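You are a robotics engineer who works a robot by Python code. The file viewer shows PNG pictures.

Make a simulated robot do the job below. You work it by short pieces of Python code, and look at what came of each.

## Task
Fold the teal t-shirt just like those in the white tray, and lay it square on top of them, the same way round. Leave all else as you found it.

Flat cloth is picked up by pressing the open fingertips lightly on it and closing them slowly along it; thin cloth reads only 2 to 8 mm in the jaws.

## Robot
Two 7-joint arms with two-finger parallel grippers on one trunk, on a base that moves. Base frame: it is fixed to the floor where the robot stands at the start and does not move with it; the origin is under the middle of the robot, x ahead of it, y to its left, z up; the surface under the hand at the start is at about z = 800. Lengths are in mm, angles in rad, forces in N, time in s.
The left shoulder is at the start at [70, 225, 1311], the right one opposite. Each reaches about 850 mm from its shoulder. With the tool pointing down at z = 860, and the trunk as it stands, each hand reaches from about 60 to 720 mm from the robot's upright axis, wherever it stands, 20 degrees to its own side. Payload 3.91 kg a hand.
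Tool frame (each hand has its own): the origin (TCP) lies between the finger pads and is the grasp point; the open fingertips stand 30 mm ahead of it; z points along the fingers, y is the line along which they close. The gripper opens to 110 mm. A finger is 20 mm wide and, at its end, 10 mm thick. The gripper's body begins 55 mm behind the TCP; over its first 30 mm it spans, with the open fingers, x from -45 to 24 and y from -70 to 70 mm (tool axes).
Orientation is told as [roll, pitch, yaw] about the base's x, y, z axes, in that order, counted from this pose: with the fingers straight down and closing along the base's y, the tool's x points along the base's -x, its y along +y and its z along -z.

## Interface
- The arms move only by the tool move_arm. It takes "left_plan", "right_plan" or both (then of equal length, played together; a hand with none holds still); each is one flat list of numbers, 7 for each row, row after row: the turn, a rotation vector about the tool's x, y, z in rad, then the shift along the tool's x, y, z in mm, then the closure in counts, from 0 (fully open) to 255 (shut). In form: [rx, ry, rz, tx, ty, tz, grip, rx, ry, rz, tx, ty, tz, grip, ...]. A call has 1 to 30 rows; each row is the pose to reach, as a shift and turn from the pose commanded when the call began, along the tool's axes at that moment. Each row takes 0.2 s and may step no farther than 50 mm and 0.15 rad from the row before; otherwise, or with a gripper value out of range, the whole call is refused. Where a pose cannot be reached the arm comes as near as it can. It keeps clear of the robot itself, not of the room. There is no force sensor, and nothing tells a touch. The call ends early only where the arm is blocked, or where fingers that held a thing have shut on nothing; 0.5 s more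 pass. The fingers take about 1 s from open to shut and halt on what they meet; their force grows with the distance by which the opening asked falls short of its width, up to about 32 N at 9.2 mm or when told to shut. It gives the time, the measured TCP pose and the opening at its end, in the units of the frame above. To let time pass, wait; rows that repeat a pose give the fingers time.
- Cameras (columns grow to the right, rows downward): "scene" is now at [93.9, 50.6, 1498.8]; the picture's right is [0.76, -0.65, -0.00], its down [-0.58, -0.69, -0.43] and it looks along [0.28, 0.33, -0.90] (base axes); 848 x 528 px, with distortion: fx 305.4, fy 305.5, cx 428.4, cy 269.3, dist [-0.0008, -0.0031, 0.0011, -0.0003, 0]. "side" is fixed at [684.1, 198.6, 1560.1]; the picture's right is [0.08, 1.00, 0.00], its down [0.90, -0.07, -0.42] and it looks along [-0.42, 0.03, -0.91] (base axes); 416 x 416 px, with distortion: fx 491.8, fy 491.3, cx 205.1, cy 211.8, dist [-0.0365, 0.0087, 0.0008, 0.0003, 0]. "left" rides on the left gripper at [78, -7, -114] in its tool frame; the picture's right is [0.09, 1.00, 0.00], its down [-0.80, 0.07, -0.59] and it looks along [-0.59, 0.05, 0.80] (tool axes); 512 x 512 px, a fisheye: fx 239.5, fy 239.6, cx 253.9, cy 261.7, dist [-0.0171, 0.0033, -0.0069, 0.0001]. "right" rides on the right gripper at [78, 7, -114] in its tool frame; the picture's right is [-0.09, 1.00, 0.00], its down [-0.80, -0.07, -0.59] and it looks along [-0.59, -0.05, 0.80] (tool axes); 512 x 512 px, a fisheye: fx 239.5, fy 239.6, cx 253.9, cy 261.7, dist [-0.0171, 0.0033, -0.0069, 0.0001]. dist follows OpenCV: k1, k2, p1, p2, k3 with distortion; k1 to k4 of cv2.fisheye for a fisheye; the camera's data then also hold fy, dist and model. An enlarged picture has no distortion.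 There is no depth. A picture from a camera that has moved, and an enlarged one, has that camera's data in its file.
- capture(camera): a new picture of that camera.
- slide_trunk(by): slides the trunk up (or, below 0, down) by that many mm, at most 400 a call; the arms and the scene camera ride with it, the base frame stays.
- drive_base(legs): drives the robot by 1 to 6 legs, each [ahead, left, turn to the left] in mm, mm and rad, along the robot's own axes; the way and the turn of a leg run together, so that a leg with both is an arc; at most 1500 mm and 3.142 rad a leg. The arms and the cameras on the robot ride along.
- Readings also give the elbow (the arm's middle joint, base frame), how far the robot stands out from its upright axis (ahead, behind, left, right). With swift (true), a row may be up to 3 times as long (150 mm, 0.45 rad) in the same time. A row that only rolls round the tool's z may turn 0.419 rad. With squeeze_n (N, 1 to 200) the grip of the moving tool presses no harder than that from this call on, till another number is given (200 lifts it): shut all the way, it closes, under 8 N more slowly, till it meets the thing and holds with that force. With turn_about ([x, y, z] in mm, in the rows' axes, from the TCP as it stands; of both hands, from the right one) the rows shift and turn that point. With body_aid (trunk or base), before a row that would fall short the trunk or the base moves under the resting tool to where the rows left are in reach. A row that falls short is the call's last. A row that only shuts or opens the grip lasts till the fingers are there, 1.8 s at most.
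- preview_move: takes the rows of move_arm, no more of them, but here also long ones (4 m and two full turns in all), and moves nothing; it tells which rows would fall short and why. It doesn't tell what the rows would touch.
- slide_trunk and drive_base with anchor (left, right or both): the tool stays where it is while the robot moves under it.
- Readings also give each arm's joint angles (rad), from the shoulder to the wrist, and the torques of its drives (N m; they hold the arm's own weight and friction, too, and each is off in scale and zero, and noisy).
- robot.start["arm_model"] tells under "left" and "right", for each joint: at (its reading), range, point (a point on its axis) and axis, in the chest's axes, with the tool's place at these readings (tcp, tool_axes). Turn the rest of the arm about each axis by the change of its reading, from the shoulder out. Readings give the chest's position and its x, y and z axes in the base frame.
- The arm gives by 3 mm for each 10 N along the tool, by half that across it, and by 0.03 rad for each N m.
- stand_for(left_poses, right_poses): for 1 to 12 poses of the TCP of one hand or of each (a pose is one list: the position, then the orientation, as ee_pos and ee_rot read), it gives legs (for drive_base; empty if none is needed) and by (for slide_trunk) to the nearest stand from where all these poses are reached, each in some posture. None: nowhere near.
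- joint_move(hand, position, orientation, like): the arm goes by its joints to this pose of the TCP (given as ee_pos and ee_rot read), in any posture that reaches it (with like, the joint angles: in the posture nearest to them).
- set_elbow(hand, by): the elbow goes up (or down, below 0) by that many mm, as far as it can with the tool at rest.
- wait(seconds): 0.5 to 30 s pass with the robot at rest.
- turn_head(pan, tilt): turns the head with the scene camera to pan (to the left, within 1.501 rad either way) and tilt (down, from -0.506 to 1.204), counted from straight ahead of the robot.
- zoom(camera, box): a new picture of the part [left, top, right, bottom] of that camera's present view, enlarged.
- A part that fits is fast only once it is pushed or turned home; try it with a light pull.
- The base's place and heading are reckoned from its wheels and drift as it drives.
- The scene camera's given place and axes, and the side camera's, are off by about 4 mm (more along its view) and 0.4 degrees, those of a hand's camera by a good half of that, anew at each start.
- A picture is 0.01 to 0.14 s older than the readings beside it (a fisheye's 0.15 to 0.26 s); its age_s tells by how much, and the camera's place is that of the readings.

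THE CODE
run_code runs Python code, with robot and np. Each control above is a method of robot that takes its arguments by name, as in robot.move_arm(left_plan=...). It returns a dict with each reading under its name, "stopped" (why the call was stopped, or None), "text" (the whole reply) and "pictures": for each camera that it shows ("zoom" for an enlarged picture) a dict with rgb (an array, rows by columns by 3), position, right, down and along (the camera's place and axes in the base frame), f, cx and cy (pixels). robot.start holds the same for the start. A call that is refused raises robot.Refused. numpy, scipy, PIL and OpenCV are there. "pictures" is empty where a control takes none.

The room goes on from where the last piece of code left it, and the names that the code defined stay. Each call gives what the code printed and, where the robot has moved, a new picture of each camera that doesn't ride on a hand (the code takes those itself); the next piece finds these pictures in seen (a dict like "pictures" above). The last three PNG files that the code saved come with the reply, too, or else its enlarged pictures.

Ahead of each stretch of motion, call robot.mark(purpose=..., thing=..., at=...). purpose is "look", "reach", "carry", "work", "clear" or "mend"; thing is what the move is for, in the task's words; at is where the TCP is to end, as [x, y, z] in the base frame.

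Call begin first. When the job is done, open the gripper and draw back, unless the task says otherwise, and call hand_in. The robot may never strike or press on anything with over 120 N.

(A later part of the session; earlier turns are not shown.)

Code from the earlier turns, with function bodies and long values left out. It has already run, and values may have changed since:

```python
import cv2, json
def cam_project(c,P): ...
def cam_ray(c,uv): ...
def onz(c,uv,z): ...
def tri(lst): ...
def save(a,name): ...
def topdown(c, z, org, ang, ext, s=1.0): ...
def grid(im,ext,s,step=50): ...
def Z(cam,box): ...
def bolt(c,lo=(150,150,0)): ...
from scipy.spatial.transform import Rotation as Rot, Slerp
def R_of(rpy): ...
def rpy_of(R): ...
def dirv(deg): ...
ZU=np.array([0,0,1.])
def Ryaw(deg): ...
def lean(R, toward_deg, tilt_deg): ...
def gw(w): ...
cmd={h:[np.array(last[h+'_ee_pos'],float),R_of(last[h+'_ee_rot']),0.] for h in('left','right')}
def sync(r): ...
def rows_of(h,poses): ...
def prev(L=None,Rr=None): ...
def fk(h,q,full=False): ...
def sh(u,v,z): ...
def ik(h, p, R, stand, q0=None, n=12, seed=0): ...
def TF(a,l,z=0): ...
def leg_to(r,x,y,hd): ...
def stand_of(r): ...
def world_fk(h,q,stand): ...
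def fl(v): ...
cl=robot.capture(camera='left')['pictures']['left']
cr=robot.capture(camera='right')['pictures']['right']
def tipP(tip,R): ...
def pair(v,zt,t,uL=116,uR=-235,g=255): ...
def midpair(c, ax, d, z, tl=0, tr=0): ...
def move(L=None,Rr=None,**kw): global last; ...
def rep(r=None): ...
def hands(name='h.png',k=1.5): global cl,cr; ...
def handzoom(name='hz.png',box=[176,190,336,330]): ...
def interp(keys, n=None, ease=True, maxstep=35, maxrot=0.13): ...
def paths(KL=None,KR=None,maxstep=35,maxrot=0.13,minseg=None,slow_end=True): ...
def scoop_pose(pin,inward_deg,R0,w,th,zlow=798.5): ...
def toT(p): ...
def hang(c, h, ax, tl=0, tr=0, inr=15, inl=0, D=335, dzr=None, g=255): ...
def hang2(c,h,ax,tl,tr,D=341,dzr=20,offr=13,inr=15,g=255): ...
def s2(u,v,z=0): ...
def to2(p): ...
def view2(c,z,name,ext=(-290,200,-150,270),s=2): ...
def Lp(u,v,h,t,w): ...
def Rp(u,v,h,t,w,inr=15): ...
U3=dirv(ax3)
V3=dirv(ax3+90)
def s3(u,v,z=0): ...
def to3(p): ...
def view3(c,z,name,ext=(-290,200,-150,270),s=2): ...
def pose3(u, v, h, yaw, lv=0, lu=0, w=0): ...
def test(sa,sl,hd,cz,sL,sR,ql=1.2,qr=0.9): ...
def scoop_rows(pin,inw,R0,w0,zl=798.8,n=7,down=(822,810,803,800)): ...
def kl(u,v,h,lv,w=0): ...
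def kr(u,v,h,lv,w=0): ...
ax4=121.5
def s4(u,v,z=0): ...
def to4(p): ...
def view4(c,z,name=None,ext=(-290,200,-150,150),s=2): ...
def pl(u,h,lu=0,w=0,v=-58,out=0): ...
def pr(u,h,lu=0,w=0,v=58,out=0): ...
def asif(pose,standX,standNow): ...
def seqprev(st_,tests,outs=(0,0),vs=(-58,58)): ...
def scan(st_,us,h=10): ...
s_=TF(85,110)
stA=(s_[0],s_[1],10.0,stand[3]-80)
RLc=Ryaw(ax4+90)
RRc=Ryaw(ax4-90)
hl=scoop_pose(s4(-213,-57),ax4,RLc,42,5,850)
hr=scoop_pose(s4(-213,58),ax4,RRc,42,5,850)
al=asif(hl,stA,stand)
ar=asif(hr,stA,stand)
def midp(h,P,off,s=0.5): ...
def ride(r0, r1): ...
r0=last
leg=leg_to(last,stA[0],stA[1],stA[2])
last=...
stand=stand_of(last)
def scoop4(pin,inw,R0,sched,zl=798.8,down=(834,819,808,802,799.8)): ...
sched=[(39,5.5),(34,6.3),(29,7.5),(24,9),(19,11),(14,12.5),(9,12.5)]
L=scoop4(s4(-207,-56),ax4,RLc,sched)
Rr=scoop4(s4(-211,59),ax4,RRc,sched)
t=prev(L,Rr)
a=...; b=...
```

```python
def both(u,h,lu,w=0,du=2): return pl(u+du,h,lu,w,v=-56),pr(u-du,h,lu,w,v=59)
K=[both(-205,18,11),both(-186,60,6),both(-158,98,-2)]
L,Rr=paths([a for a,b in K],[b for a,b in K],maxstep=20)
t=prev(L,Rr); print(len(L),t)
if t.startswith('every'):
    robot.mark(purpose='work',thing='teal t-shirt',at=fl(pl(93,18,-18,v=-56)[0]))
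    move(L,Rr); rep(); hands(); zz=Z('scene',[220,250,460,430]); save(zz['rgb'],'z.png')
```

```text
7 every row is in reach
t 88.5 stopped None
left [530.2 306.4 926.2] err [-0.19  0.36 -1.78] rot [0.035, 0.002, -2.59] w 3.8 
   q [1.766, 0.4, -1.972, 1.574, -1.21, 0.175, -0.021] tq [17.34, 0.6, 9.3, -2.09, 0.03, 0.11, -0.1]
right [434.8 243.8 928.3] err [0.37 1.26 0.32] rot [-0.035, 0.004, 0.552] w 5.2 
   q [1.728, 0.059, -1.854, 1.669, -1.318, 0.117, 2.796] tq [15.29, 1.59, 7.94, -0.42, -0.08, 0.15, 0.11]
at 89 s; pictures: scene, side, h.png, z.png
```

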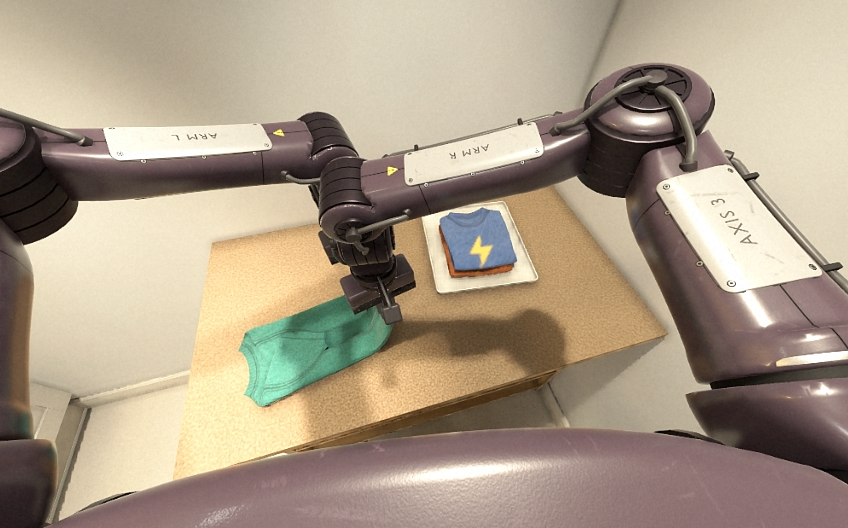

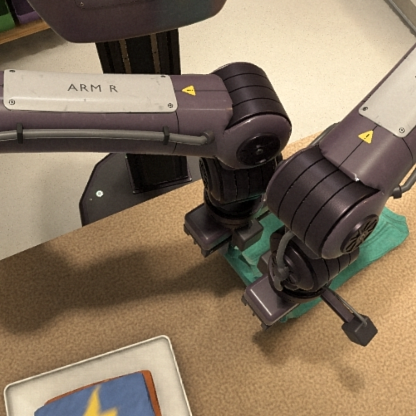

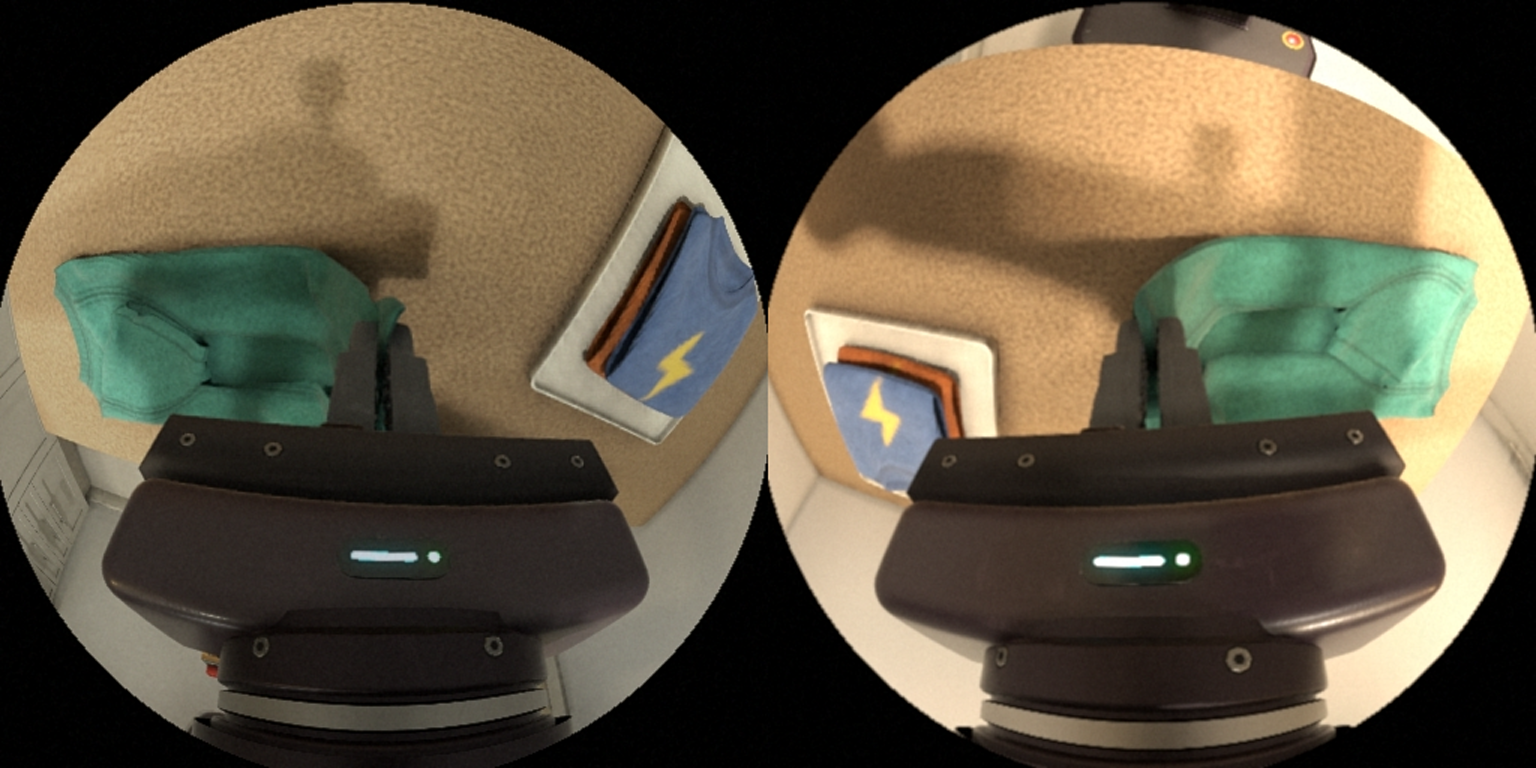

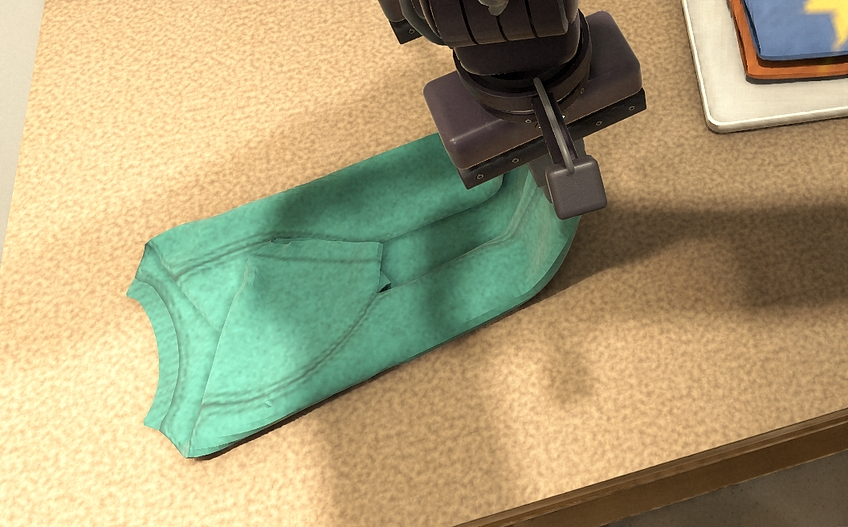

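```python
def resync():
    for h,e in errs.items():
        cmd[h][0]=np.array(last[h+'_ee_pos'])-e; cmd[h][1]=R_of(last[h+'_ee_rot'])
def keep_err():
    global errs
    errs={h:np.array(last[h+'_ee_pos'])-cmd[h][0] for h in cmd}
keep_err()
hd=last['robot x, y, heading'][2]; a_=np.radians(ax4)-hd
last=robot.drive_base(legs=[[float(205*np.cos(a_)),float(205*np.sin(a_)),0.0]]); print(last['stopped'],last['robot x, y, heading'])
resync(); stand=stand_of(last); rep(); hands()
for h in cmd: print(h,to4(cmd[h][0]+30*cmd[h][1][:,2]))
zz=Z('scene',[290,240,530,420]); save(zz['rgb'],'z.png')
a=view4(cl,804,None,(-120,220,-130,130),2); b=view4(cr,804,None,(-120,220,-130,130),2);c=view4(zz,804,None,(-120,220,-130,130),2); save(np.hstack([a,b,c]),'a1.png')
```

```text
None [-65.2, 311.5, 0.172]
t 91.2 stopped None
left [424.3 483.3 926.9] err [-0.19  0.36 -1.78] rot [0.037, 0.002, -2.595] w 3.8 
   q [1.768, 0.401, -1.97, 1.578, -1.211, 0.175, -0.019] tq [15.69, 0.14, 8.62, -2.43, 0.0, 0.01, -0.19]
right [328.8 421.8 928. ] err [0.37 1.26 0.32] rot [-0.035, 0.003, 0.548] w 5.2 
   q [1.728, 0.058, -1.854, 1.667, -1.316, 0.117, 2.794] tq [14.93, 2.73, 7.55, -0.96, -0.02, 0.15, 0.01]
left [ 50.1  -58.19 898.7 ]
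right [ 47.15  56.47 897.7 ]
at 91 s; pictures: scene, side, h.png, z.png, a1.png
```

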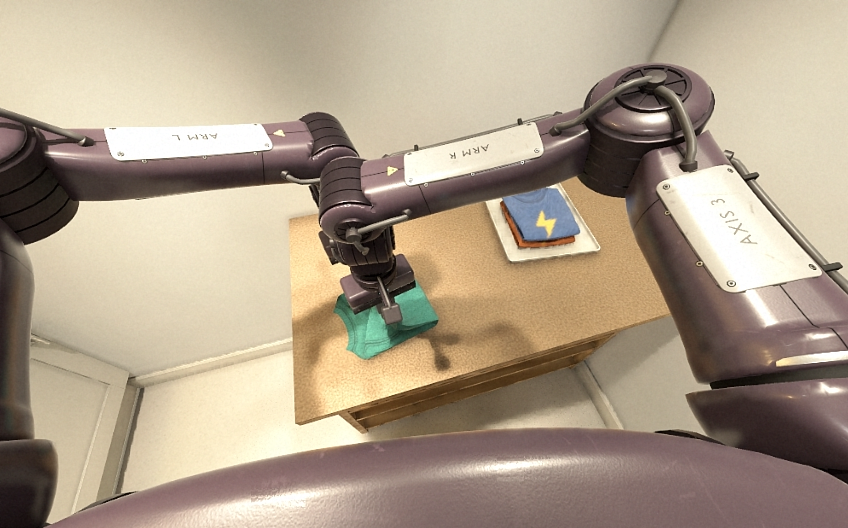

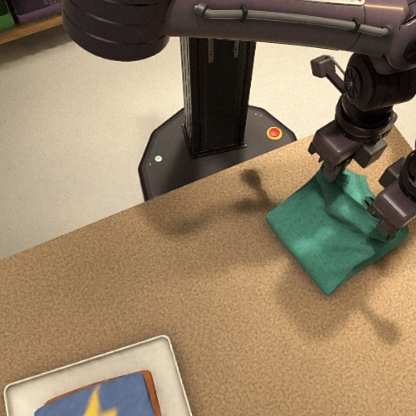

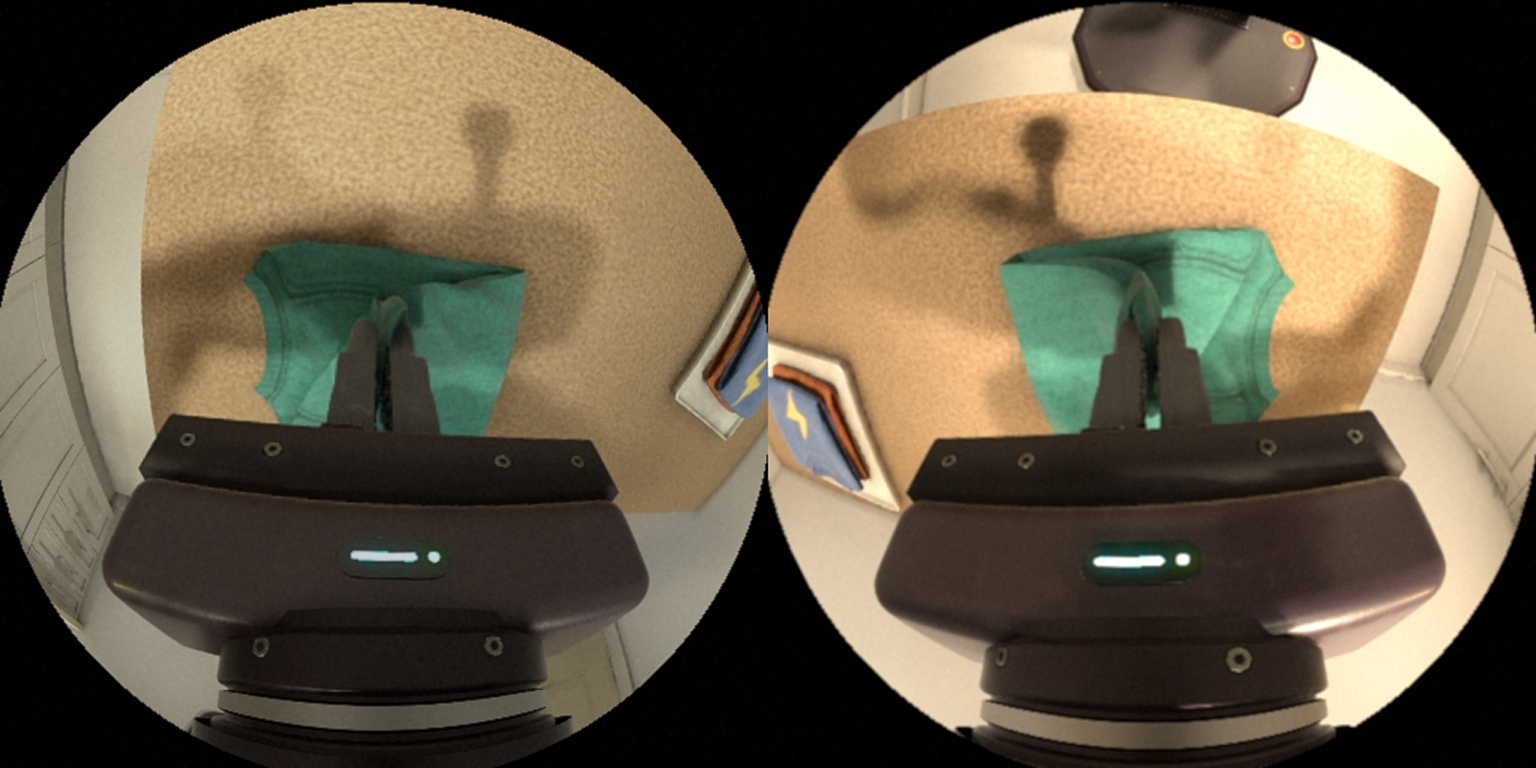

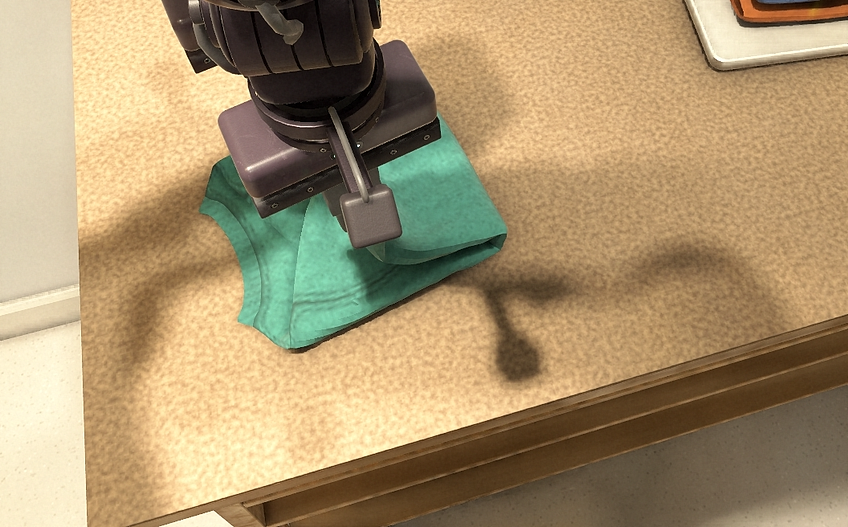

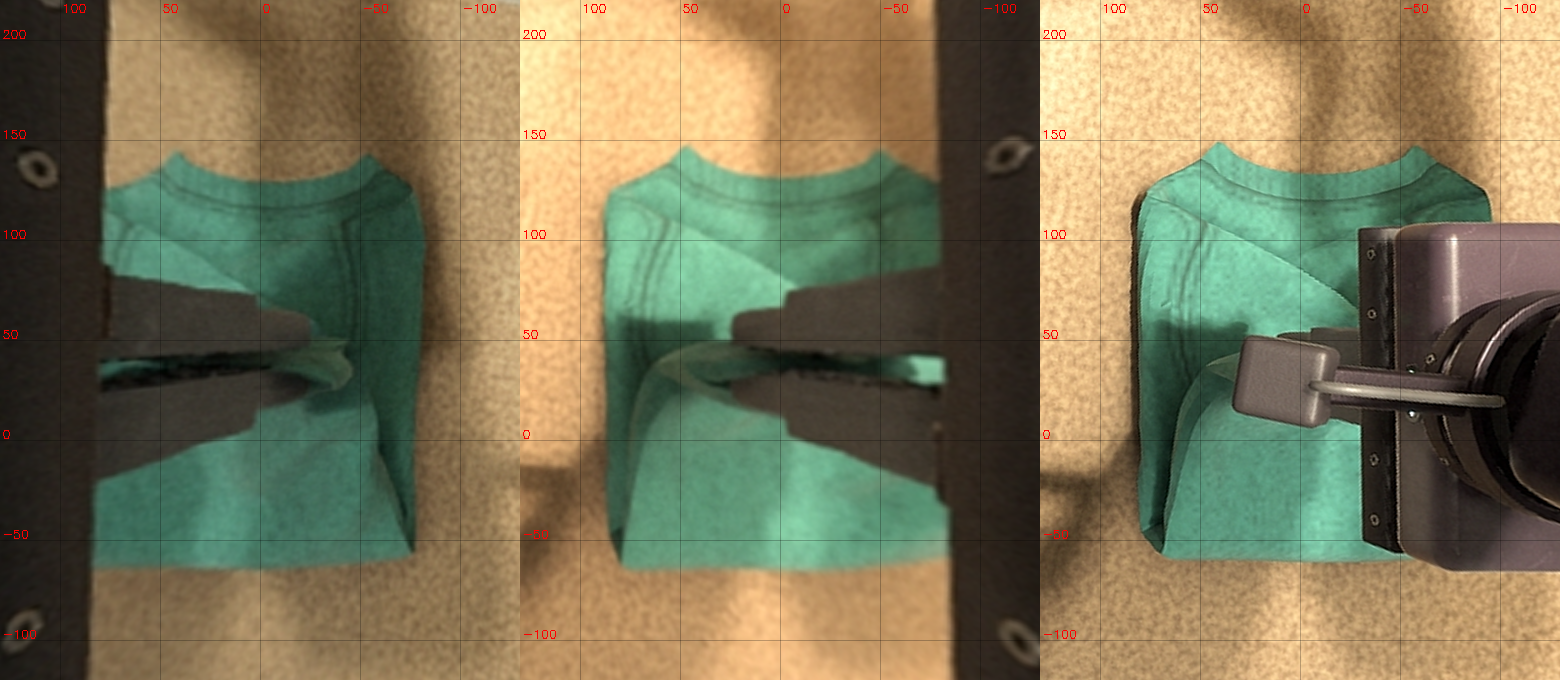

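```python
def both(u,h,lu,w=0,du=1.5): return pl(u+du,h,lu,w,v=-59),pr(u-du,h,lu,w,v=56)
K=[both(74,62,-10),both(92,21,-17)]
L,Rr=paths([a for a,b in K],[b for a,b in K],maxstep=16)
K2=[both(92,21,-17,20),both(100,21,-14,24),both(109,21,-11,24),both(119,23,-8,24),both(126,36,-5,26),both(122,60,-3,30),both(100,80,0,36)]
L2=[a for a,b in K2];R2=[b for a,b in K2]
t=prev(L+L2,Rr+R2); print(len(L),t)
if t.startswith('every'):
    robot.mark(purpose='work',thing='teal t-shirt',at=fl(L[-1][0]))
    move(L,Rr); rep(); hands()
    zz=Z('scene',[290,240,530,420]); save(zz['rgb'],'z.png')
    a=view4(cl,810,None,(-120,220,-130,130),2); b=view4(cr,810,None,(-120,220,-130,130),2);c=view4(zz,810,None,(-120,220,-130,130),2); save(np.hstack([a,b,c]),'a1.png')
```

```text
7 every row is in reach
t 94.4 stopped None
left [398.9 526.3 848.2] err [ 0.35 -0.62 -1.49] rot [0.297, 0.004, -2.59] w 3.8 
   q [1.585, 0.737, -2.023, 1.737, -0.84, -0.005, -0.215] tq [14.73, 0.08, 9.24, -0.08, 0.58, 0.04, -0.2]
right [302.3 464.4 849.1] err [ 0.24  0.12 -0.59] rot [-0.293, 0.002, 0.546] w 5.2 
   q [1.534, -0.353, -1.988, 1.271, -1.452, -0.009, 2.831] tq [13.62, 0.88, 6.5, 0.07, -0.61, -0.03, 0.1]
at 95 s; pictures: scene, side, h.png, z.png, a1.png
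```

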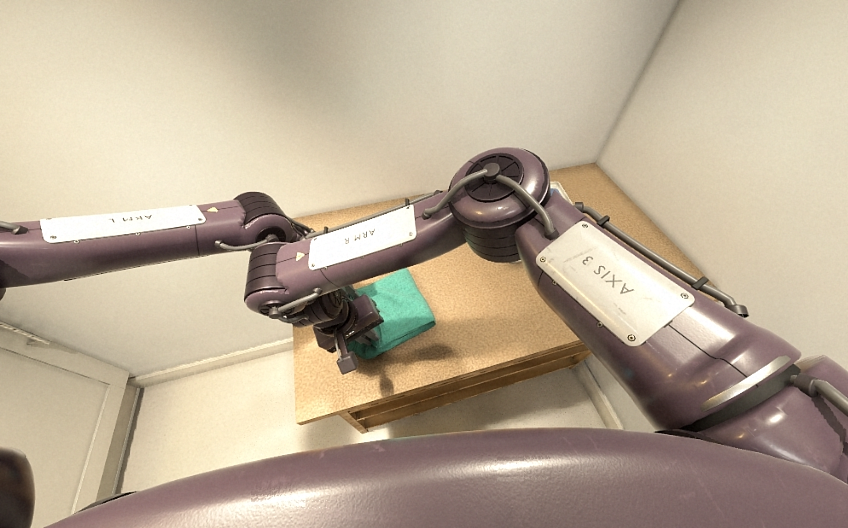

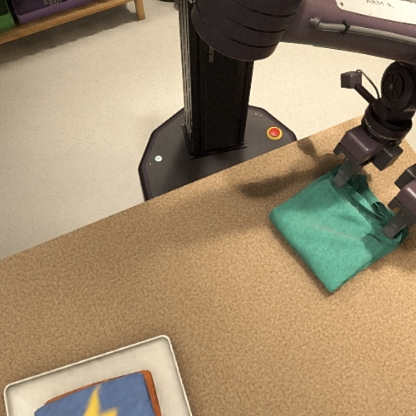

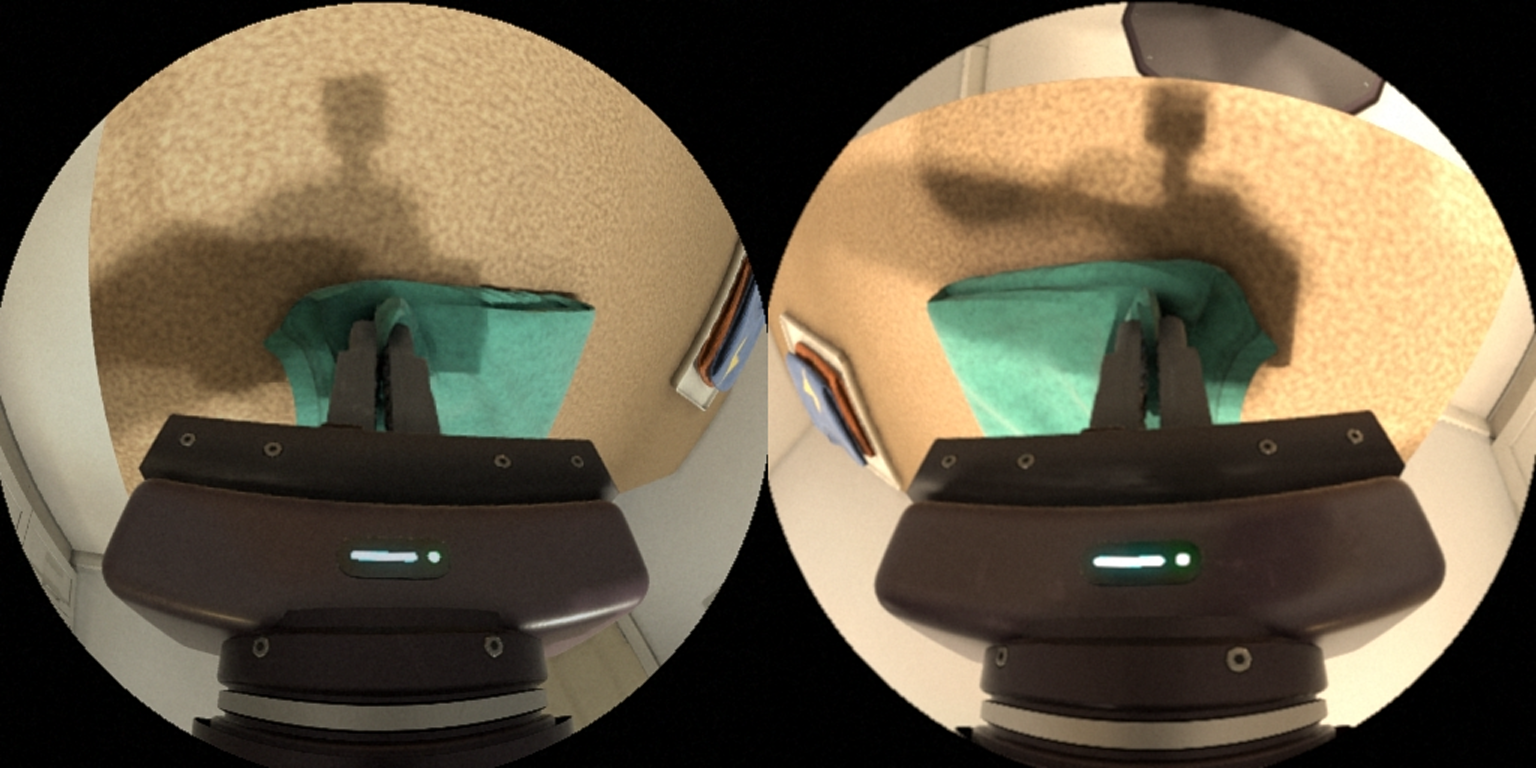

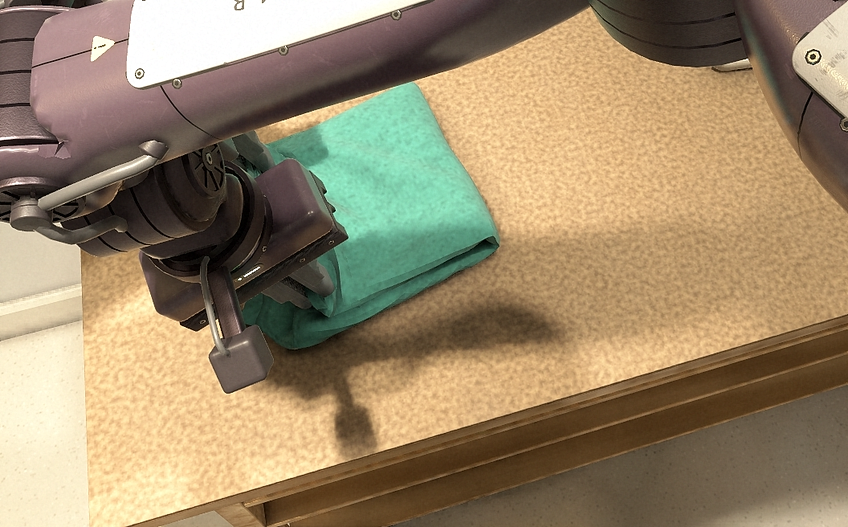

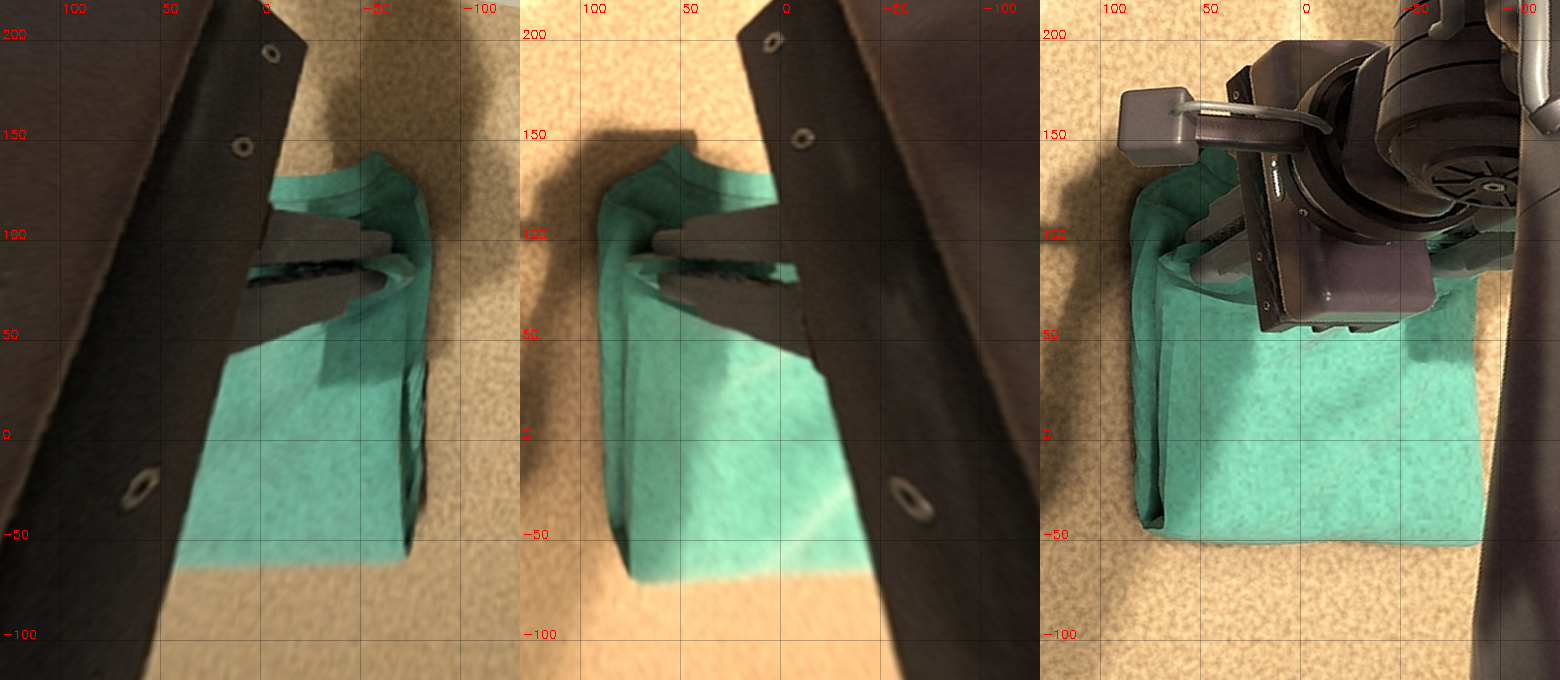

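```python
K2=[both(92,21,-17,20),both(100,23,-14,24),both(109,25,-11,24),both(118,29,-8,24),both(123,42,-5,26),both(112,64,-3,30),both(85,80,0,36),both(50,84,2,42)]
L2=[a for a,b in K2];R2=[b for a,b in K2]
t=prev(L2,R2); print(t)
if t.startswith('every'):
    robot.mark(purpose='clear',thing='teal t-shirt',at=fl(L2[-1][0]))
    move(L2,R2); rep(); hands()
    zz=Z('scene',[290,240,530,420]); save(zz['rgb'],'z.png')
    zd=Z('side',[250,150,416,316])
    a=view4(cl,818,None,(-120,220,-130,130),1.5); b=view4(cr,818,None,(-120,220,-130,130),1.5);c=view4(zz,818,None,(-120,220,-130,130),1.5);d=view4(zd,818,None,(-120,220,-130,130),1.5); save(np.hstack([a,b,c,d]),'a1.png')
```

```text
every row is in reach
t 106.0 stopped None
left [426.8 481.  912. ] err [ 1.18 -1.74 -1.98] rot [-0.037, 0.0, -2.592] w 42.0 
   q [1.735, 0.323, -1.986, 1.491, -1.257, 0.178, -0.028] tq [17.02, 0.12, 8.42, -2.08, -0.05, 0.0, -0.15]
right [331.2 418.9 914.2] err [ 2.06 -1.2   0.22] rot [0.038, 0.002, 0.546] w 42.2 
   q [1.665, 0.126, -1.838, 1.681, -1.272, 0.077, 2.745] tq [15.45, 2.14, 8.39, 0.13, 0.13, 0.07, 0.05]
at 106 s; pictures: scene, side, h.png, z.png, a1.png
```

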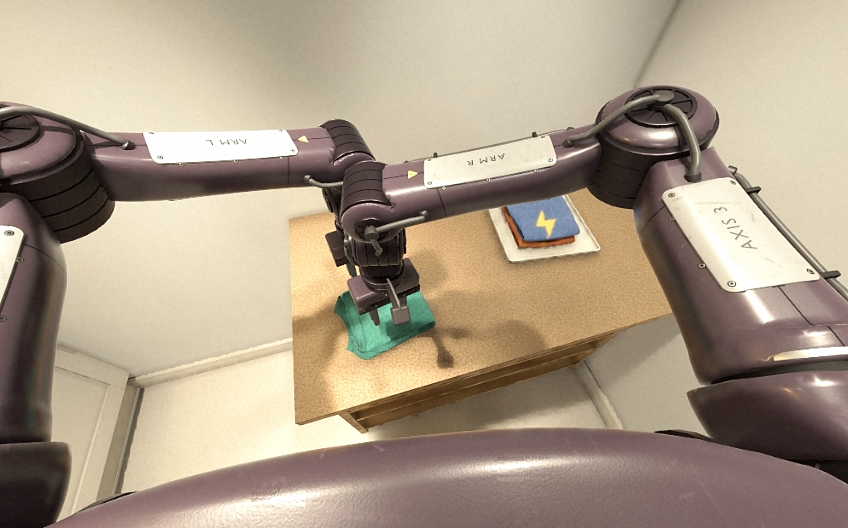

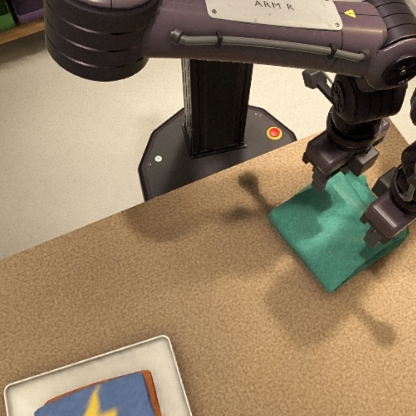

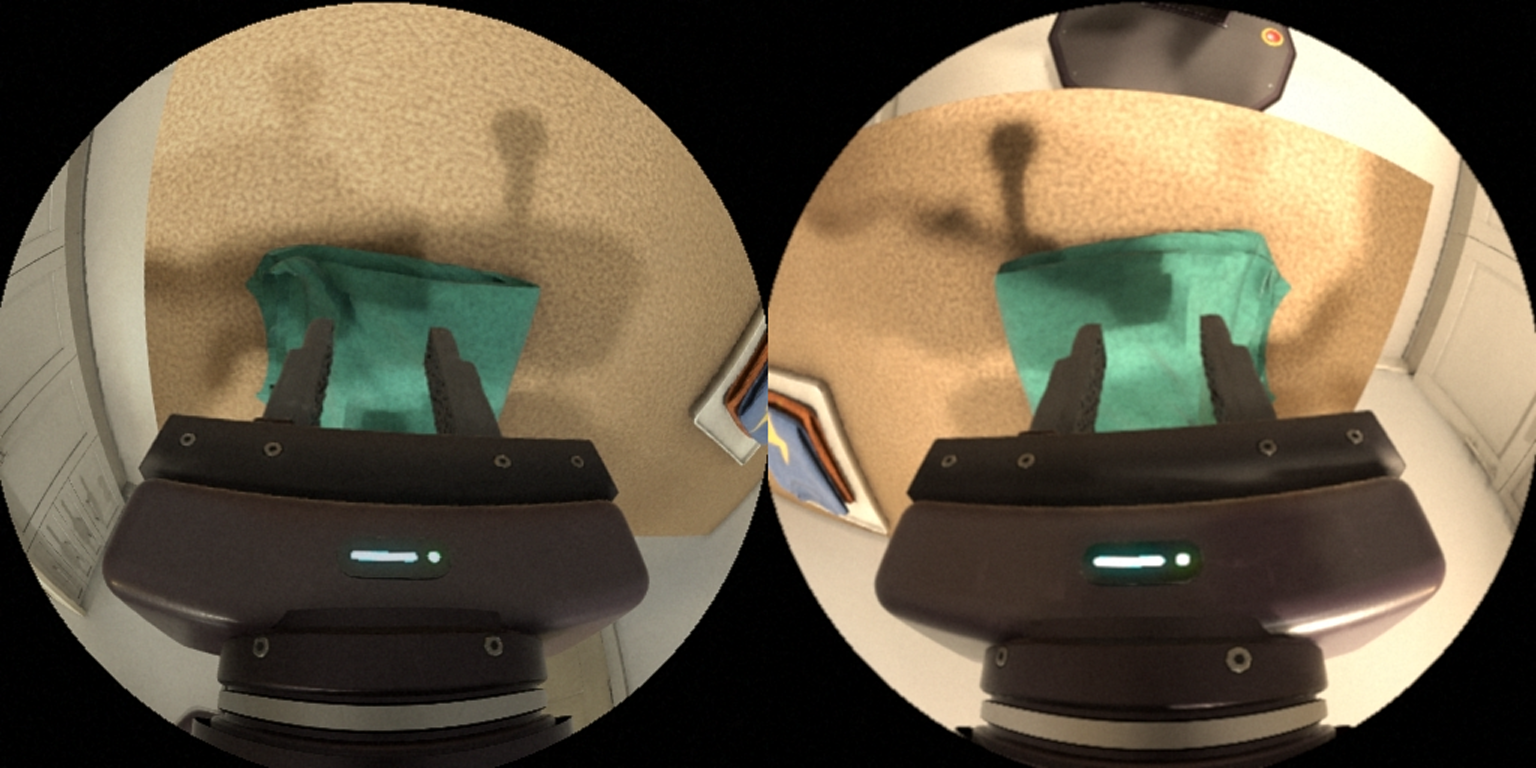

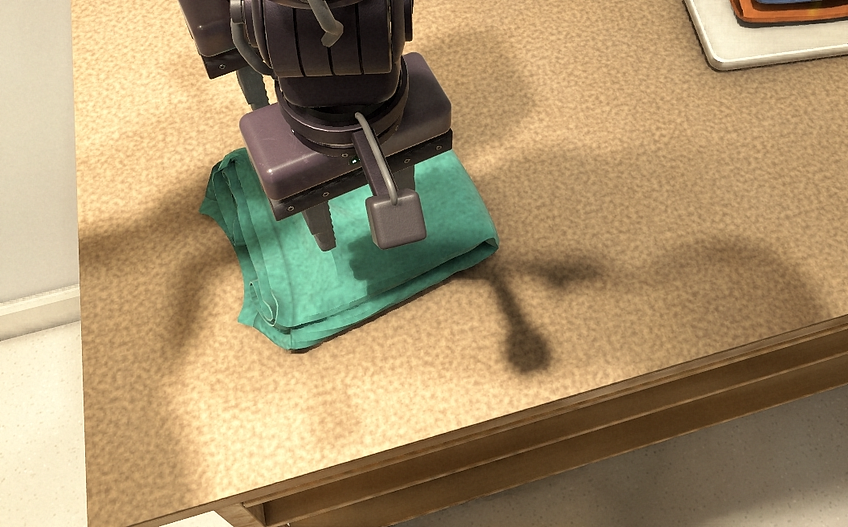

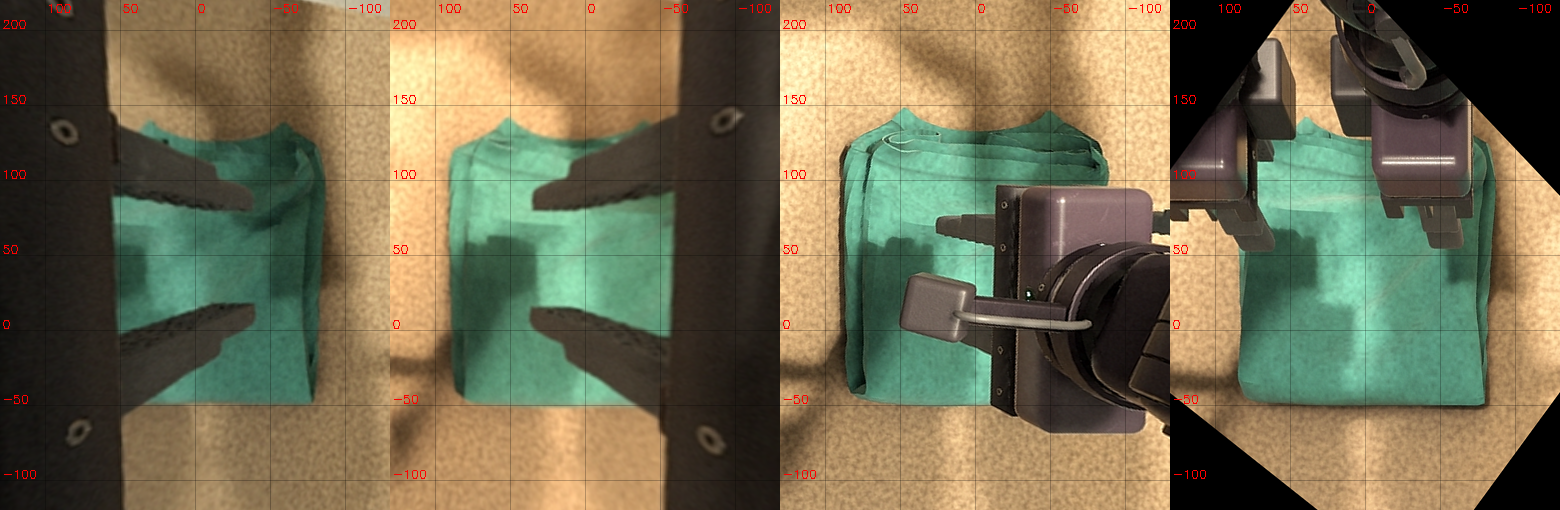

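```python
a=Z('left',[150,140,270,260]); b=Z('right',[250,135,370,255]); save(cv2.resize(np.hstack([a['rgb'],b['rgb']]),None,fx=1.5,fy=1.5,interpolation=cv2.INTER_CUBIC),'z1.png')
a2=Z('left',[280,140,380,240]); b2=Z('right',[130,130,230,230]); save(cv2.resize(np.hstack([a2['rgb'],b2['rgb']]),None,fx=1.5,fy=1.5,interpolation=cv2.INTER_CUBIC),'z2.png')
c=Z('scene',[325,280,445,370]); save(cv2.resize(c['rgb'],None,fx=1.5,fy=1.5,interpolation=cv2.INTER_CUBIC),'z3.png')
```

```text
at 106 s; pictures: z1.png, z2.png, z3.png
```

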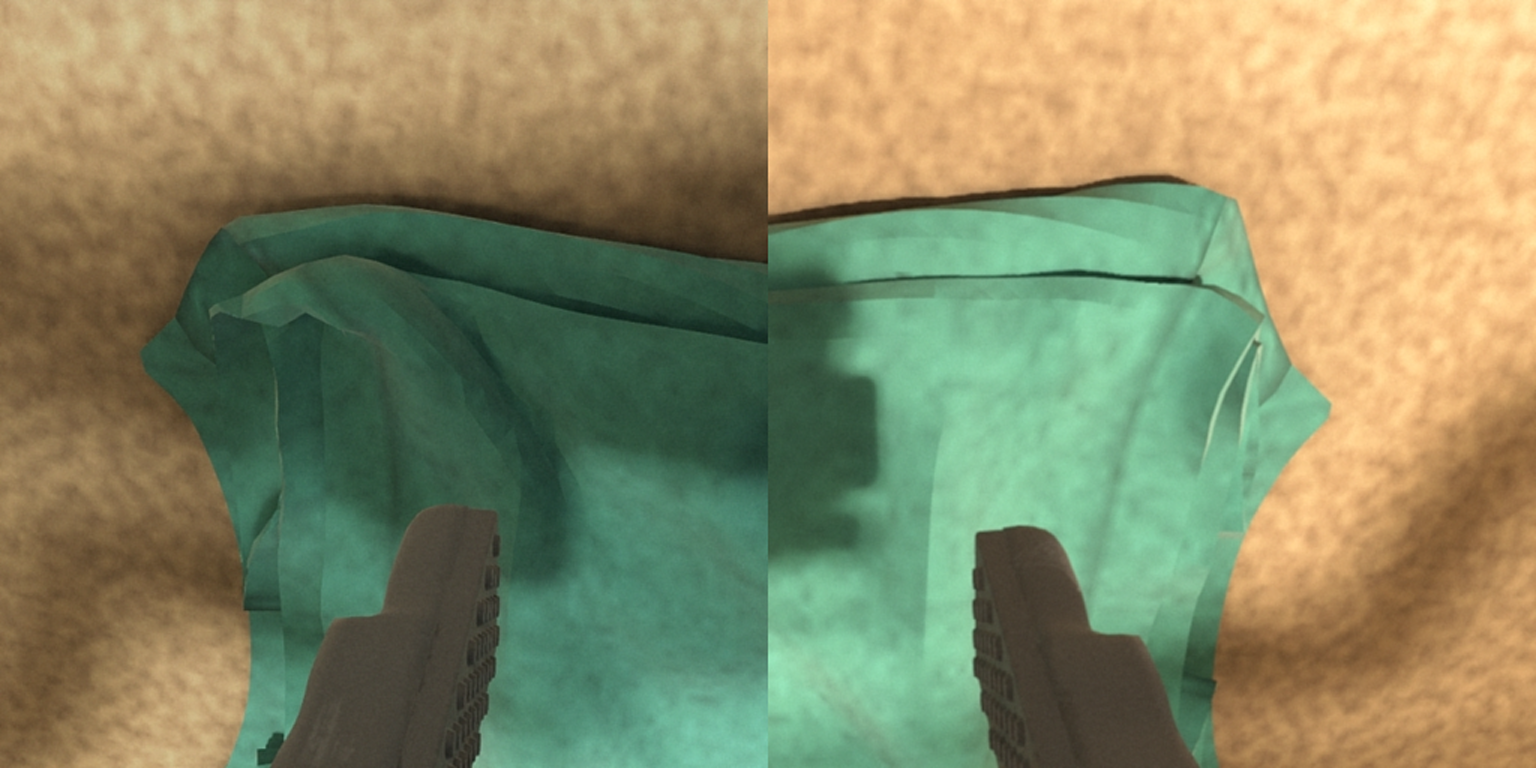

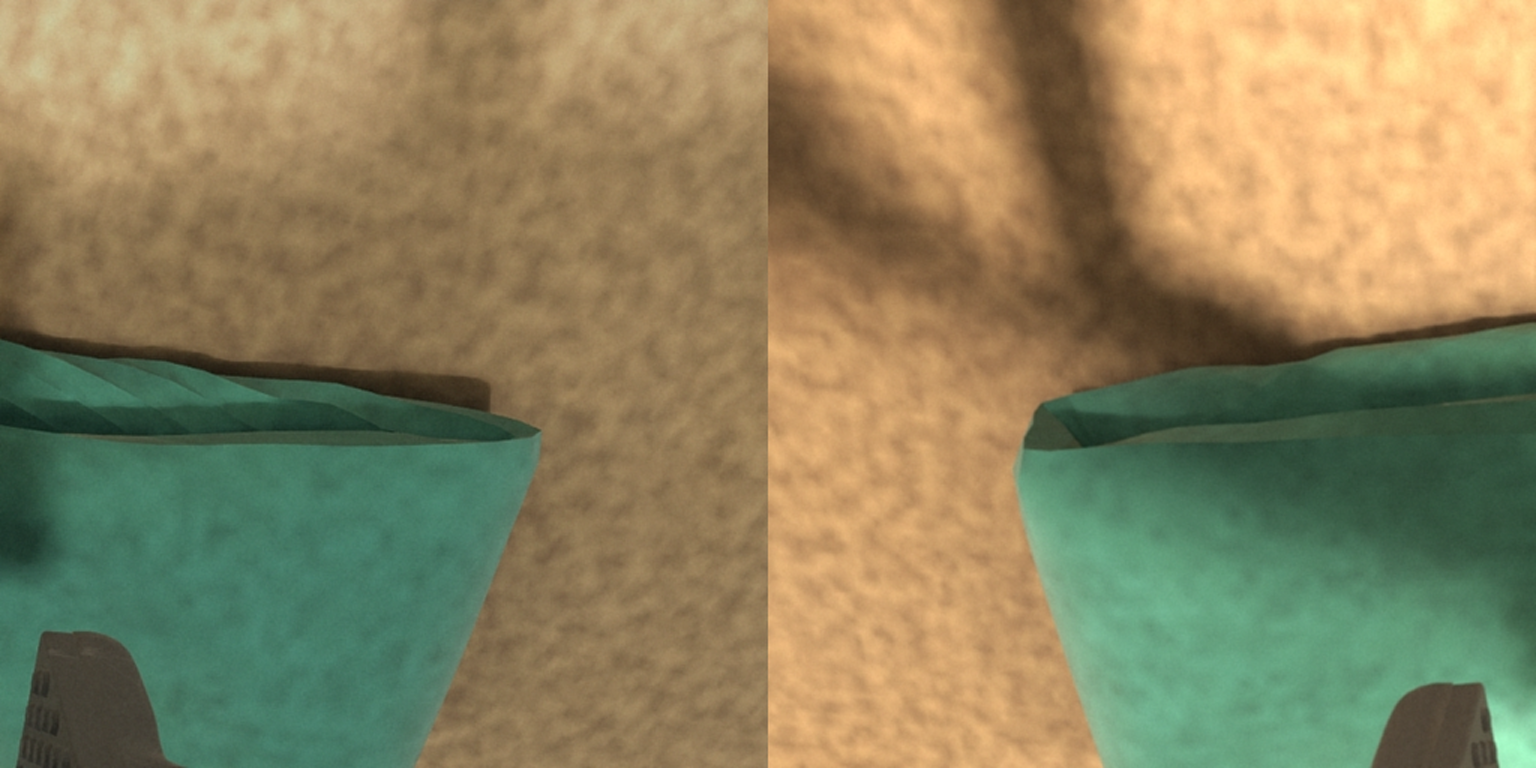

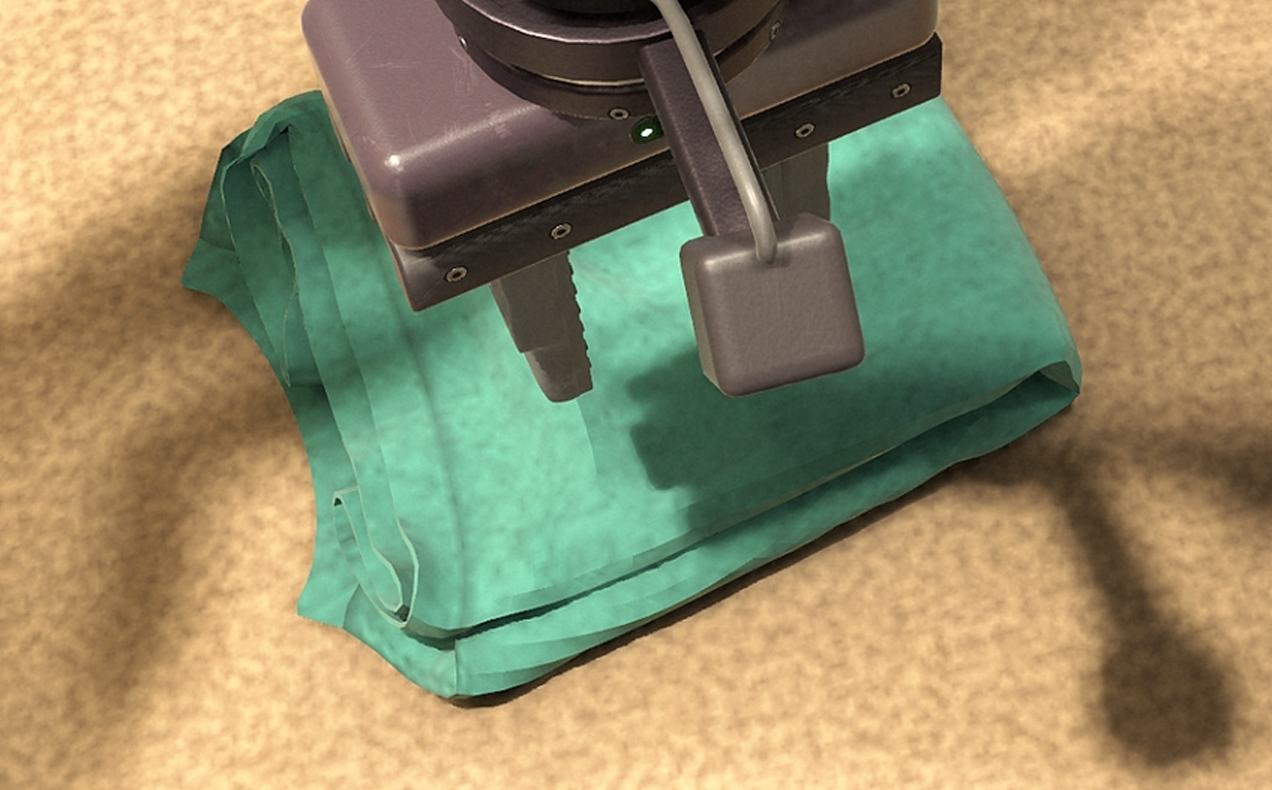

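```python
for top in (14,17,20,24):
    sched=[(40,11),(34,min(12.5,top)),(28,min(15,top)),(22,min(18,top)),(16,min(22,top)),(11,top)]
    L=scoop4(s4(-21,-57),ax4,RLc,sched,down=(860,840,822,808,801)); Rr=scoop4(s4(-20,58),ax4,RRc,sched,down=(860,840,822,808,801))
    print(top,prev([both(0,75,6)[0]]+L,[both(0,75,6)[1]]+Rr)[:260])
SC=np.array([703,66,0.])+dirv(105)*-3+dirv(15)*-2
def lay(u,h,t,ax=15,c=SC,w=0,d=115,v0=0):
    RL=lean(Ryaw(ax-90),ax,t);RR=lean(Ryaw(ax+90),ax,t); p=c+dirv(ax)*u+dirv(ax+90)*v0+ZU*(837+h)
    return (tipP(p+dirv(ax+90)*d/2,RL),RL,gw(w)),(tipP(p-dirv(ax+90)*d/2,RR),RR,gw(w))
LK=[(100,195,15),(20,110,28),(-72,16,38),(-110,50,38)]
for sa,sl,hd,cz in [(110,70,-3,1230),(110,30,0,1230),(110,90,-8,1230),(100,0,5,1230)]:
    s_=TF(sa,sl); st_=(s_[0],s_[1],hd,cz); print(sa,sl,hd,cz)
    q={'left':np.array([1.8,0.4,-2.0,1.4,-1.15,0.2,0.9]),'right':np.array([1.8,0.3,-2.0,1.4,-1.15,0.2,0.9])}
    for k in LK:
        a,b=lay(*k); s=''
        for h,pz in(('left',a),('right',b)):
            o=ik(h,pz[0],pz[1],st_,q[h]); q[h]=o[2]; s+=f' | {o[1]:.0f} {o[2]}'
        el=world_fk('right',q['right'],st_)[2][3]; print(s,'R elbow l',round(toT(el)[1]))
```

```text
14 left hand would fall short: row 2, 3, 4, 5, 6, 9 (row 2: the arm would meet the other arm; short by 7.0 mm and 0.017 rad; the last pose is in reach with the trunk moved by -150.0 mm; with body_aid the robot looks for a place from which the rows are in reach)
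17 left hand would fall short: row 2, 3, 4, 5, 6, 9, 10, 11, 12, 13 (row 2: the arm would meet the other arm; short by 7.0 mm and 0.017 rad; no clear posture reaches the last pose from here; it does with the base 0.0 mm ahead and -100.0 to the left; it does with 
20 left hand would fall short: row 2, 3, 4, 5, 6, 9, 10, 11, 12, 13 (row 2: the arm would meet the other arm; short by 7.0 mm and 0.017 rad; no clear posture reaches the last pose from here; it does with the base 0.0 mm ahead and -100.0 to the left; it does with 
24 left hand would fall short: row 2, 3, 4, 5, 6, 9, 10, 11, 12, 13 (row 2: the arm would meet the other arm; short by 7.0 mm and 0.017 rad; no clear posture reaches the last pose from here; it does with the base 0.0 mm ahead and -100.0 to the left and the trunk 
110 70 -3 1230
 | 0 [ 1.92 -0.15 -2.37  0.63 -1.18  0.65  1.17] | 6 [ 1.81 -0.26 -2.57  0.36 -0.93  0.93  0.68] R elbow l -193
 | 0 [ 1.83  0.13 -2.04  1.35 -1.19 -0.14  1.54] | 0 [ 1.64  0.39 -1.75  1.33 -1.04 -0.19  0.61] R elbow l -364
 | 0 [ 1.62  0.03 -2.08  1.57 -1.27 -0.58  1.91] | 0 [ 0.97  0.73 -1.31  1.78 -0.78 -0.75  0.22] R elbow l -413
 | 0 [ 1.82 -0.09 -2.16  1.73 -1.28 -0.41  2.15] | 0 [ 1.06  0.84 -1.35  1.97 -0.9  -0.76  0.41] R elbow l -431
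110 30 0 1230
 | 0 [ 1.94 -0.07 -2.25  0.74 -1.21  0.53  1.12] | 0 [ 1.89 -0.22 -2.52  0.53 -0.93  0.87  0.78] R elbow l -229
 | 0 [ 1.85  0.18 -2.03  1.44 -1.17 -0.16  1.52] | 0 [ 1.67  0.4  -1.79  1.42 -1.05 -0.22  0.74] R elbow l -395
 | 0 [ 1.63  0.08 -2.08  1.67 -1.25 -0.62  1.9 ] | 0 [ 0.92  0.72 -1.27  1.83 -0.81 -0.86  0.3 ] R elbow l -443
 | 0 [ 1.84 -0.04 -2.17  1.83 -1.26 -0.45  2.15] | 0 [ 1.11  0.8  -1.43  2.02 -0.96 -0.83  0.58] R elbow l -464
110 90 -8 1230
 | 0 [ 1.92 -0.05 -2.31  0.69 -1.22  0.56  1.17] | 19 [ 1.79 -0.32 -2.57  0.33 -0.84  0.92  0.7 ] R elbow l -180
 | 0 [ 1.85  0.19 -2.07  1.38 -1.19 -0.13  1.59] | 0 [ 1.65  0.27 -1.78  1.21 -1.   -0.12  0.54] R elbow l -334
 | 0 [ 1.65  0.05 -2.12  1.58 -1.28 -0.54  1.98] | 0 [ 1.15  0.65 -1.5   1.69 -0.73 -0.64  0.26] R elbow l -396
 | 0 [ 1.84 -0.06 -2.19  1.73 -1.28 -0.37  2.21] | 0 [ 1.08  0.75 -1.35  1.88 -0.88 -0.71  0.32] R elbow l -407
100 0 5 1230
 | 0 [ 1.92 -0.17 -2.33  0.64 -1.16  0.64  1.07] | 0 [ 1.89 -0.13 -2.36  0.58 -1.07  0.72  0.7 ] R elbow l -259
 | 0 [ 1.82  0.16 -1.99  1.4  -1.16 -0.18  1.42] | 0 [ 1.69  0.45 -1.82  1.47 -1.07 -0.24  0.83] R elbow l -415
 | 0 [ 1.57  0.13 -2.01  1.66 -1.23 -0.69  1.74] | 0 [ 0.92  0.74 -1.28  1.87 -0.85 -0.91  0.41] R elbow l -466
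 | 0 [ 1.81 -0.01 -2.14  1.83 -1.24 -0.51  2.03] | 0 [ 1.18  0.81 -1.5   2.05 -1.01 -0.87  0.75] R elbow l -484
at 106 s; pictures: scene, side
```

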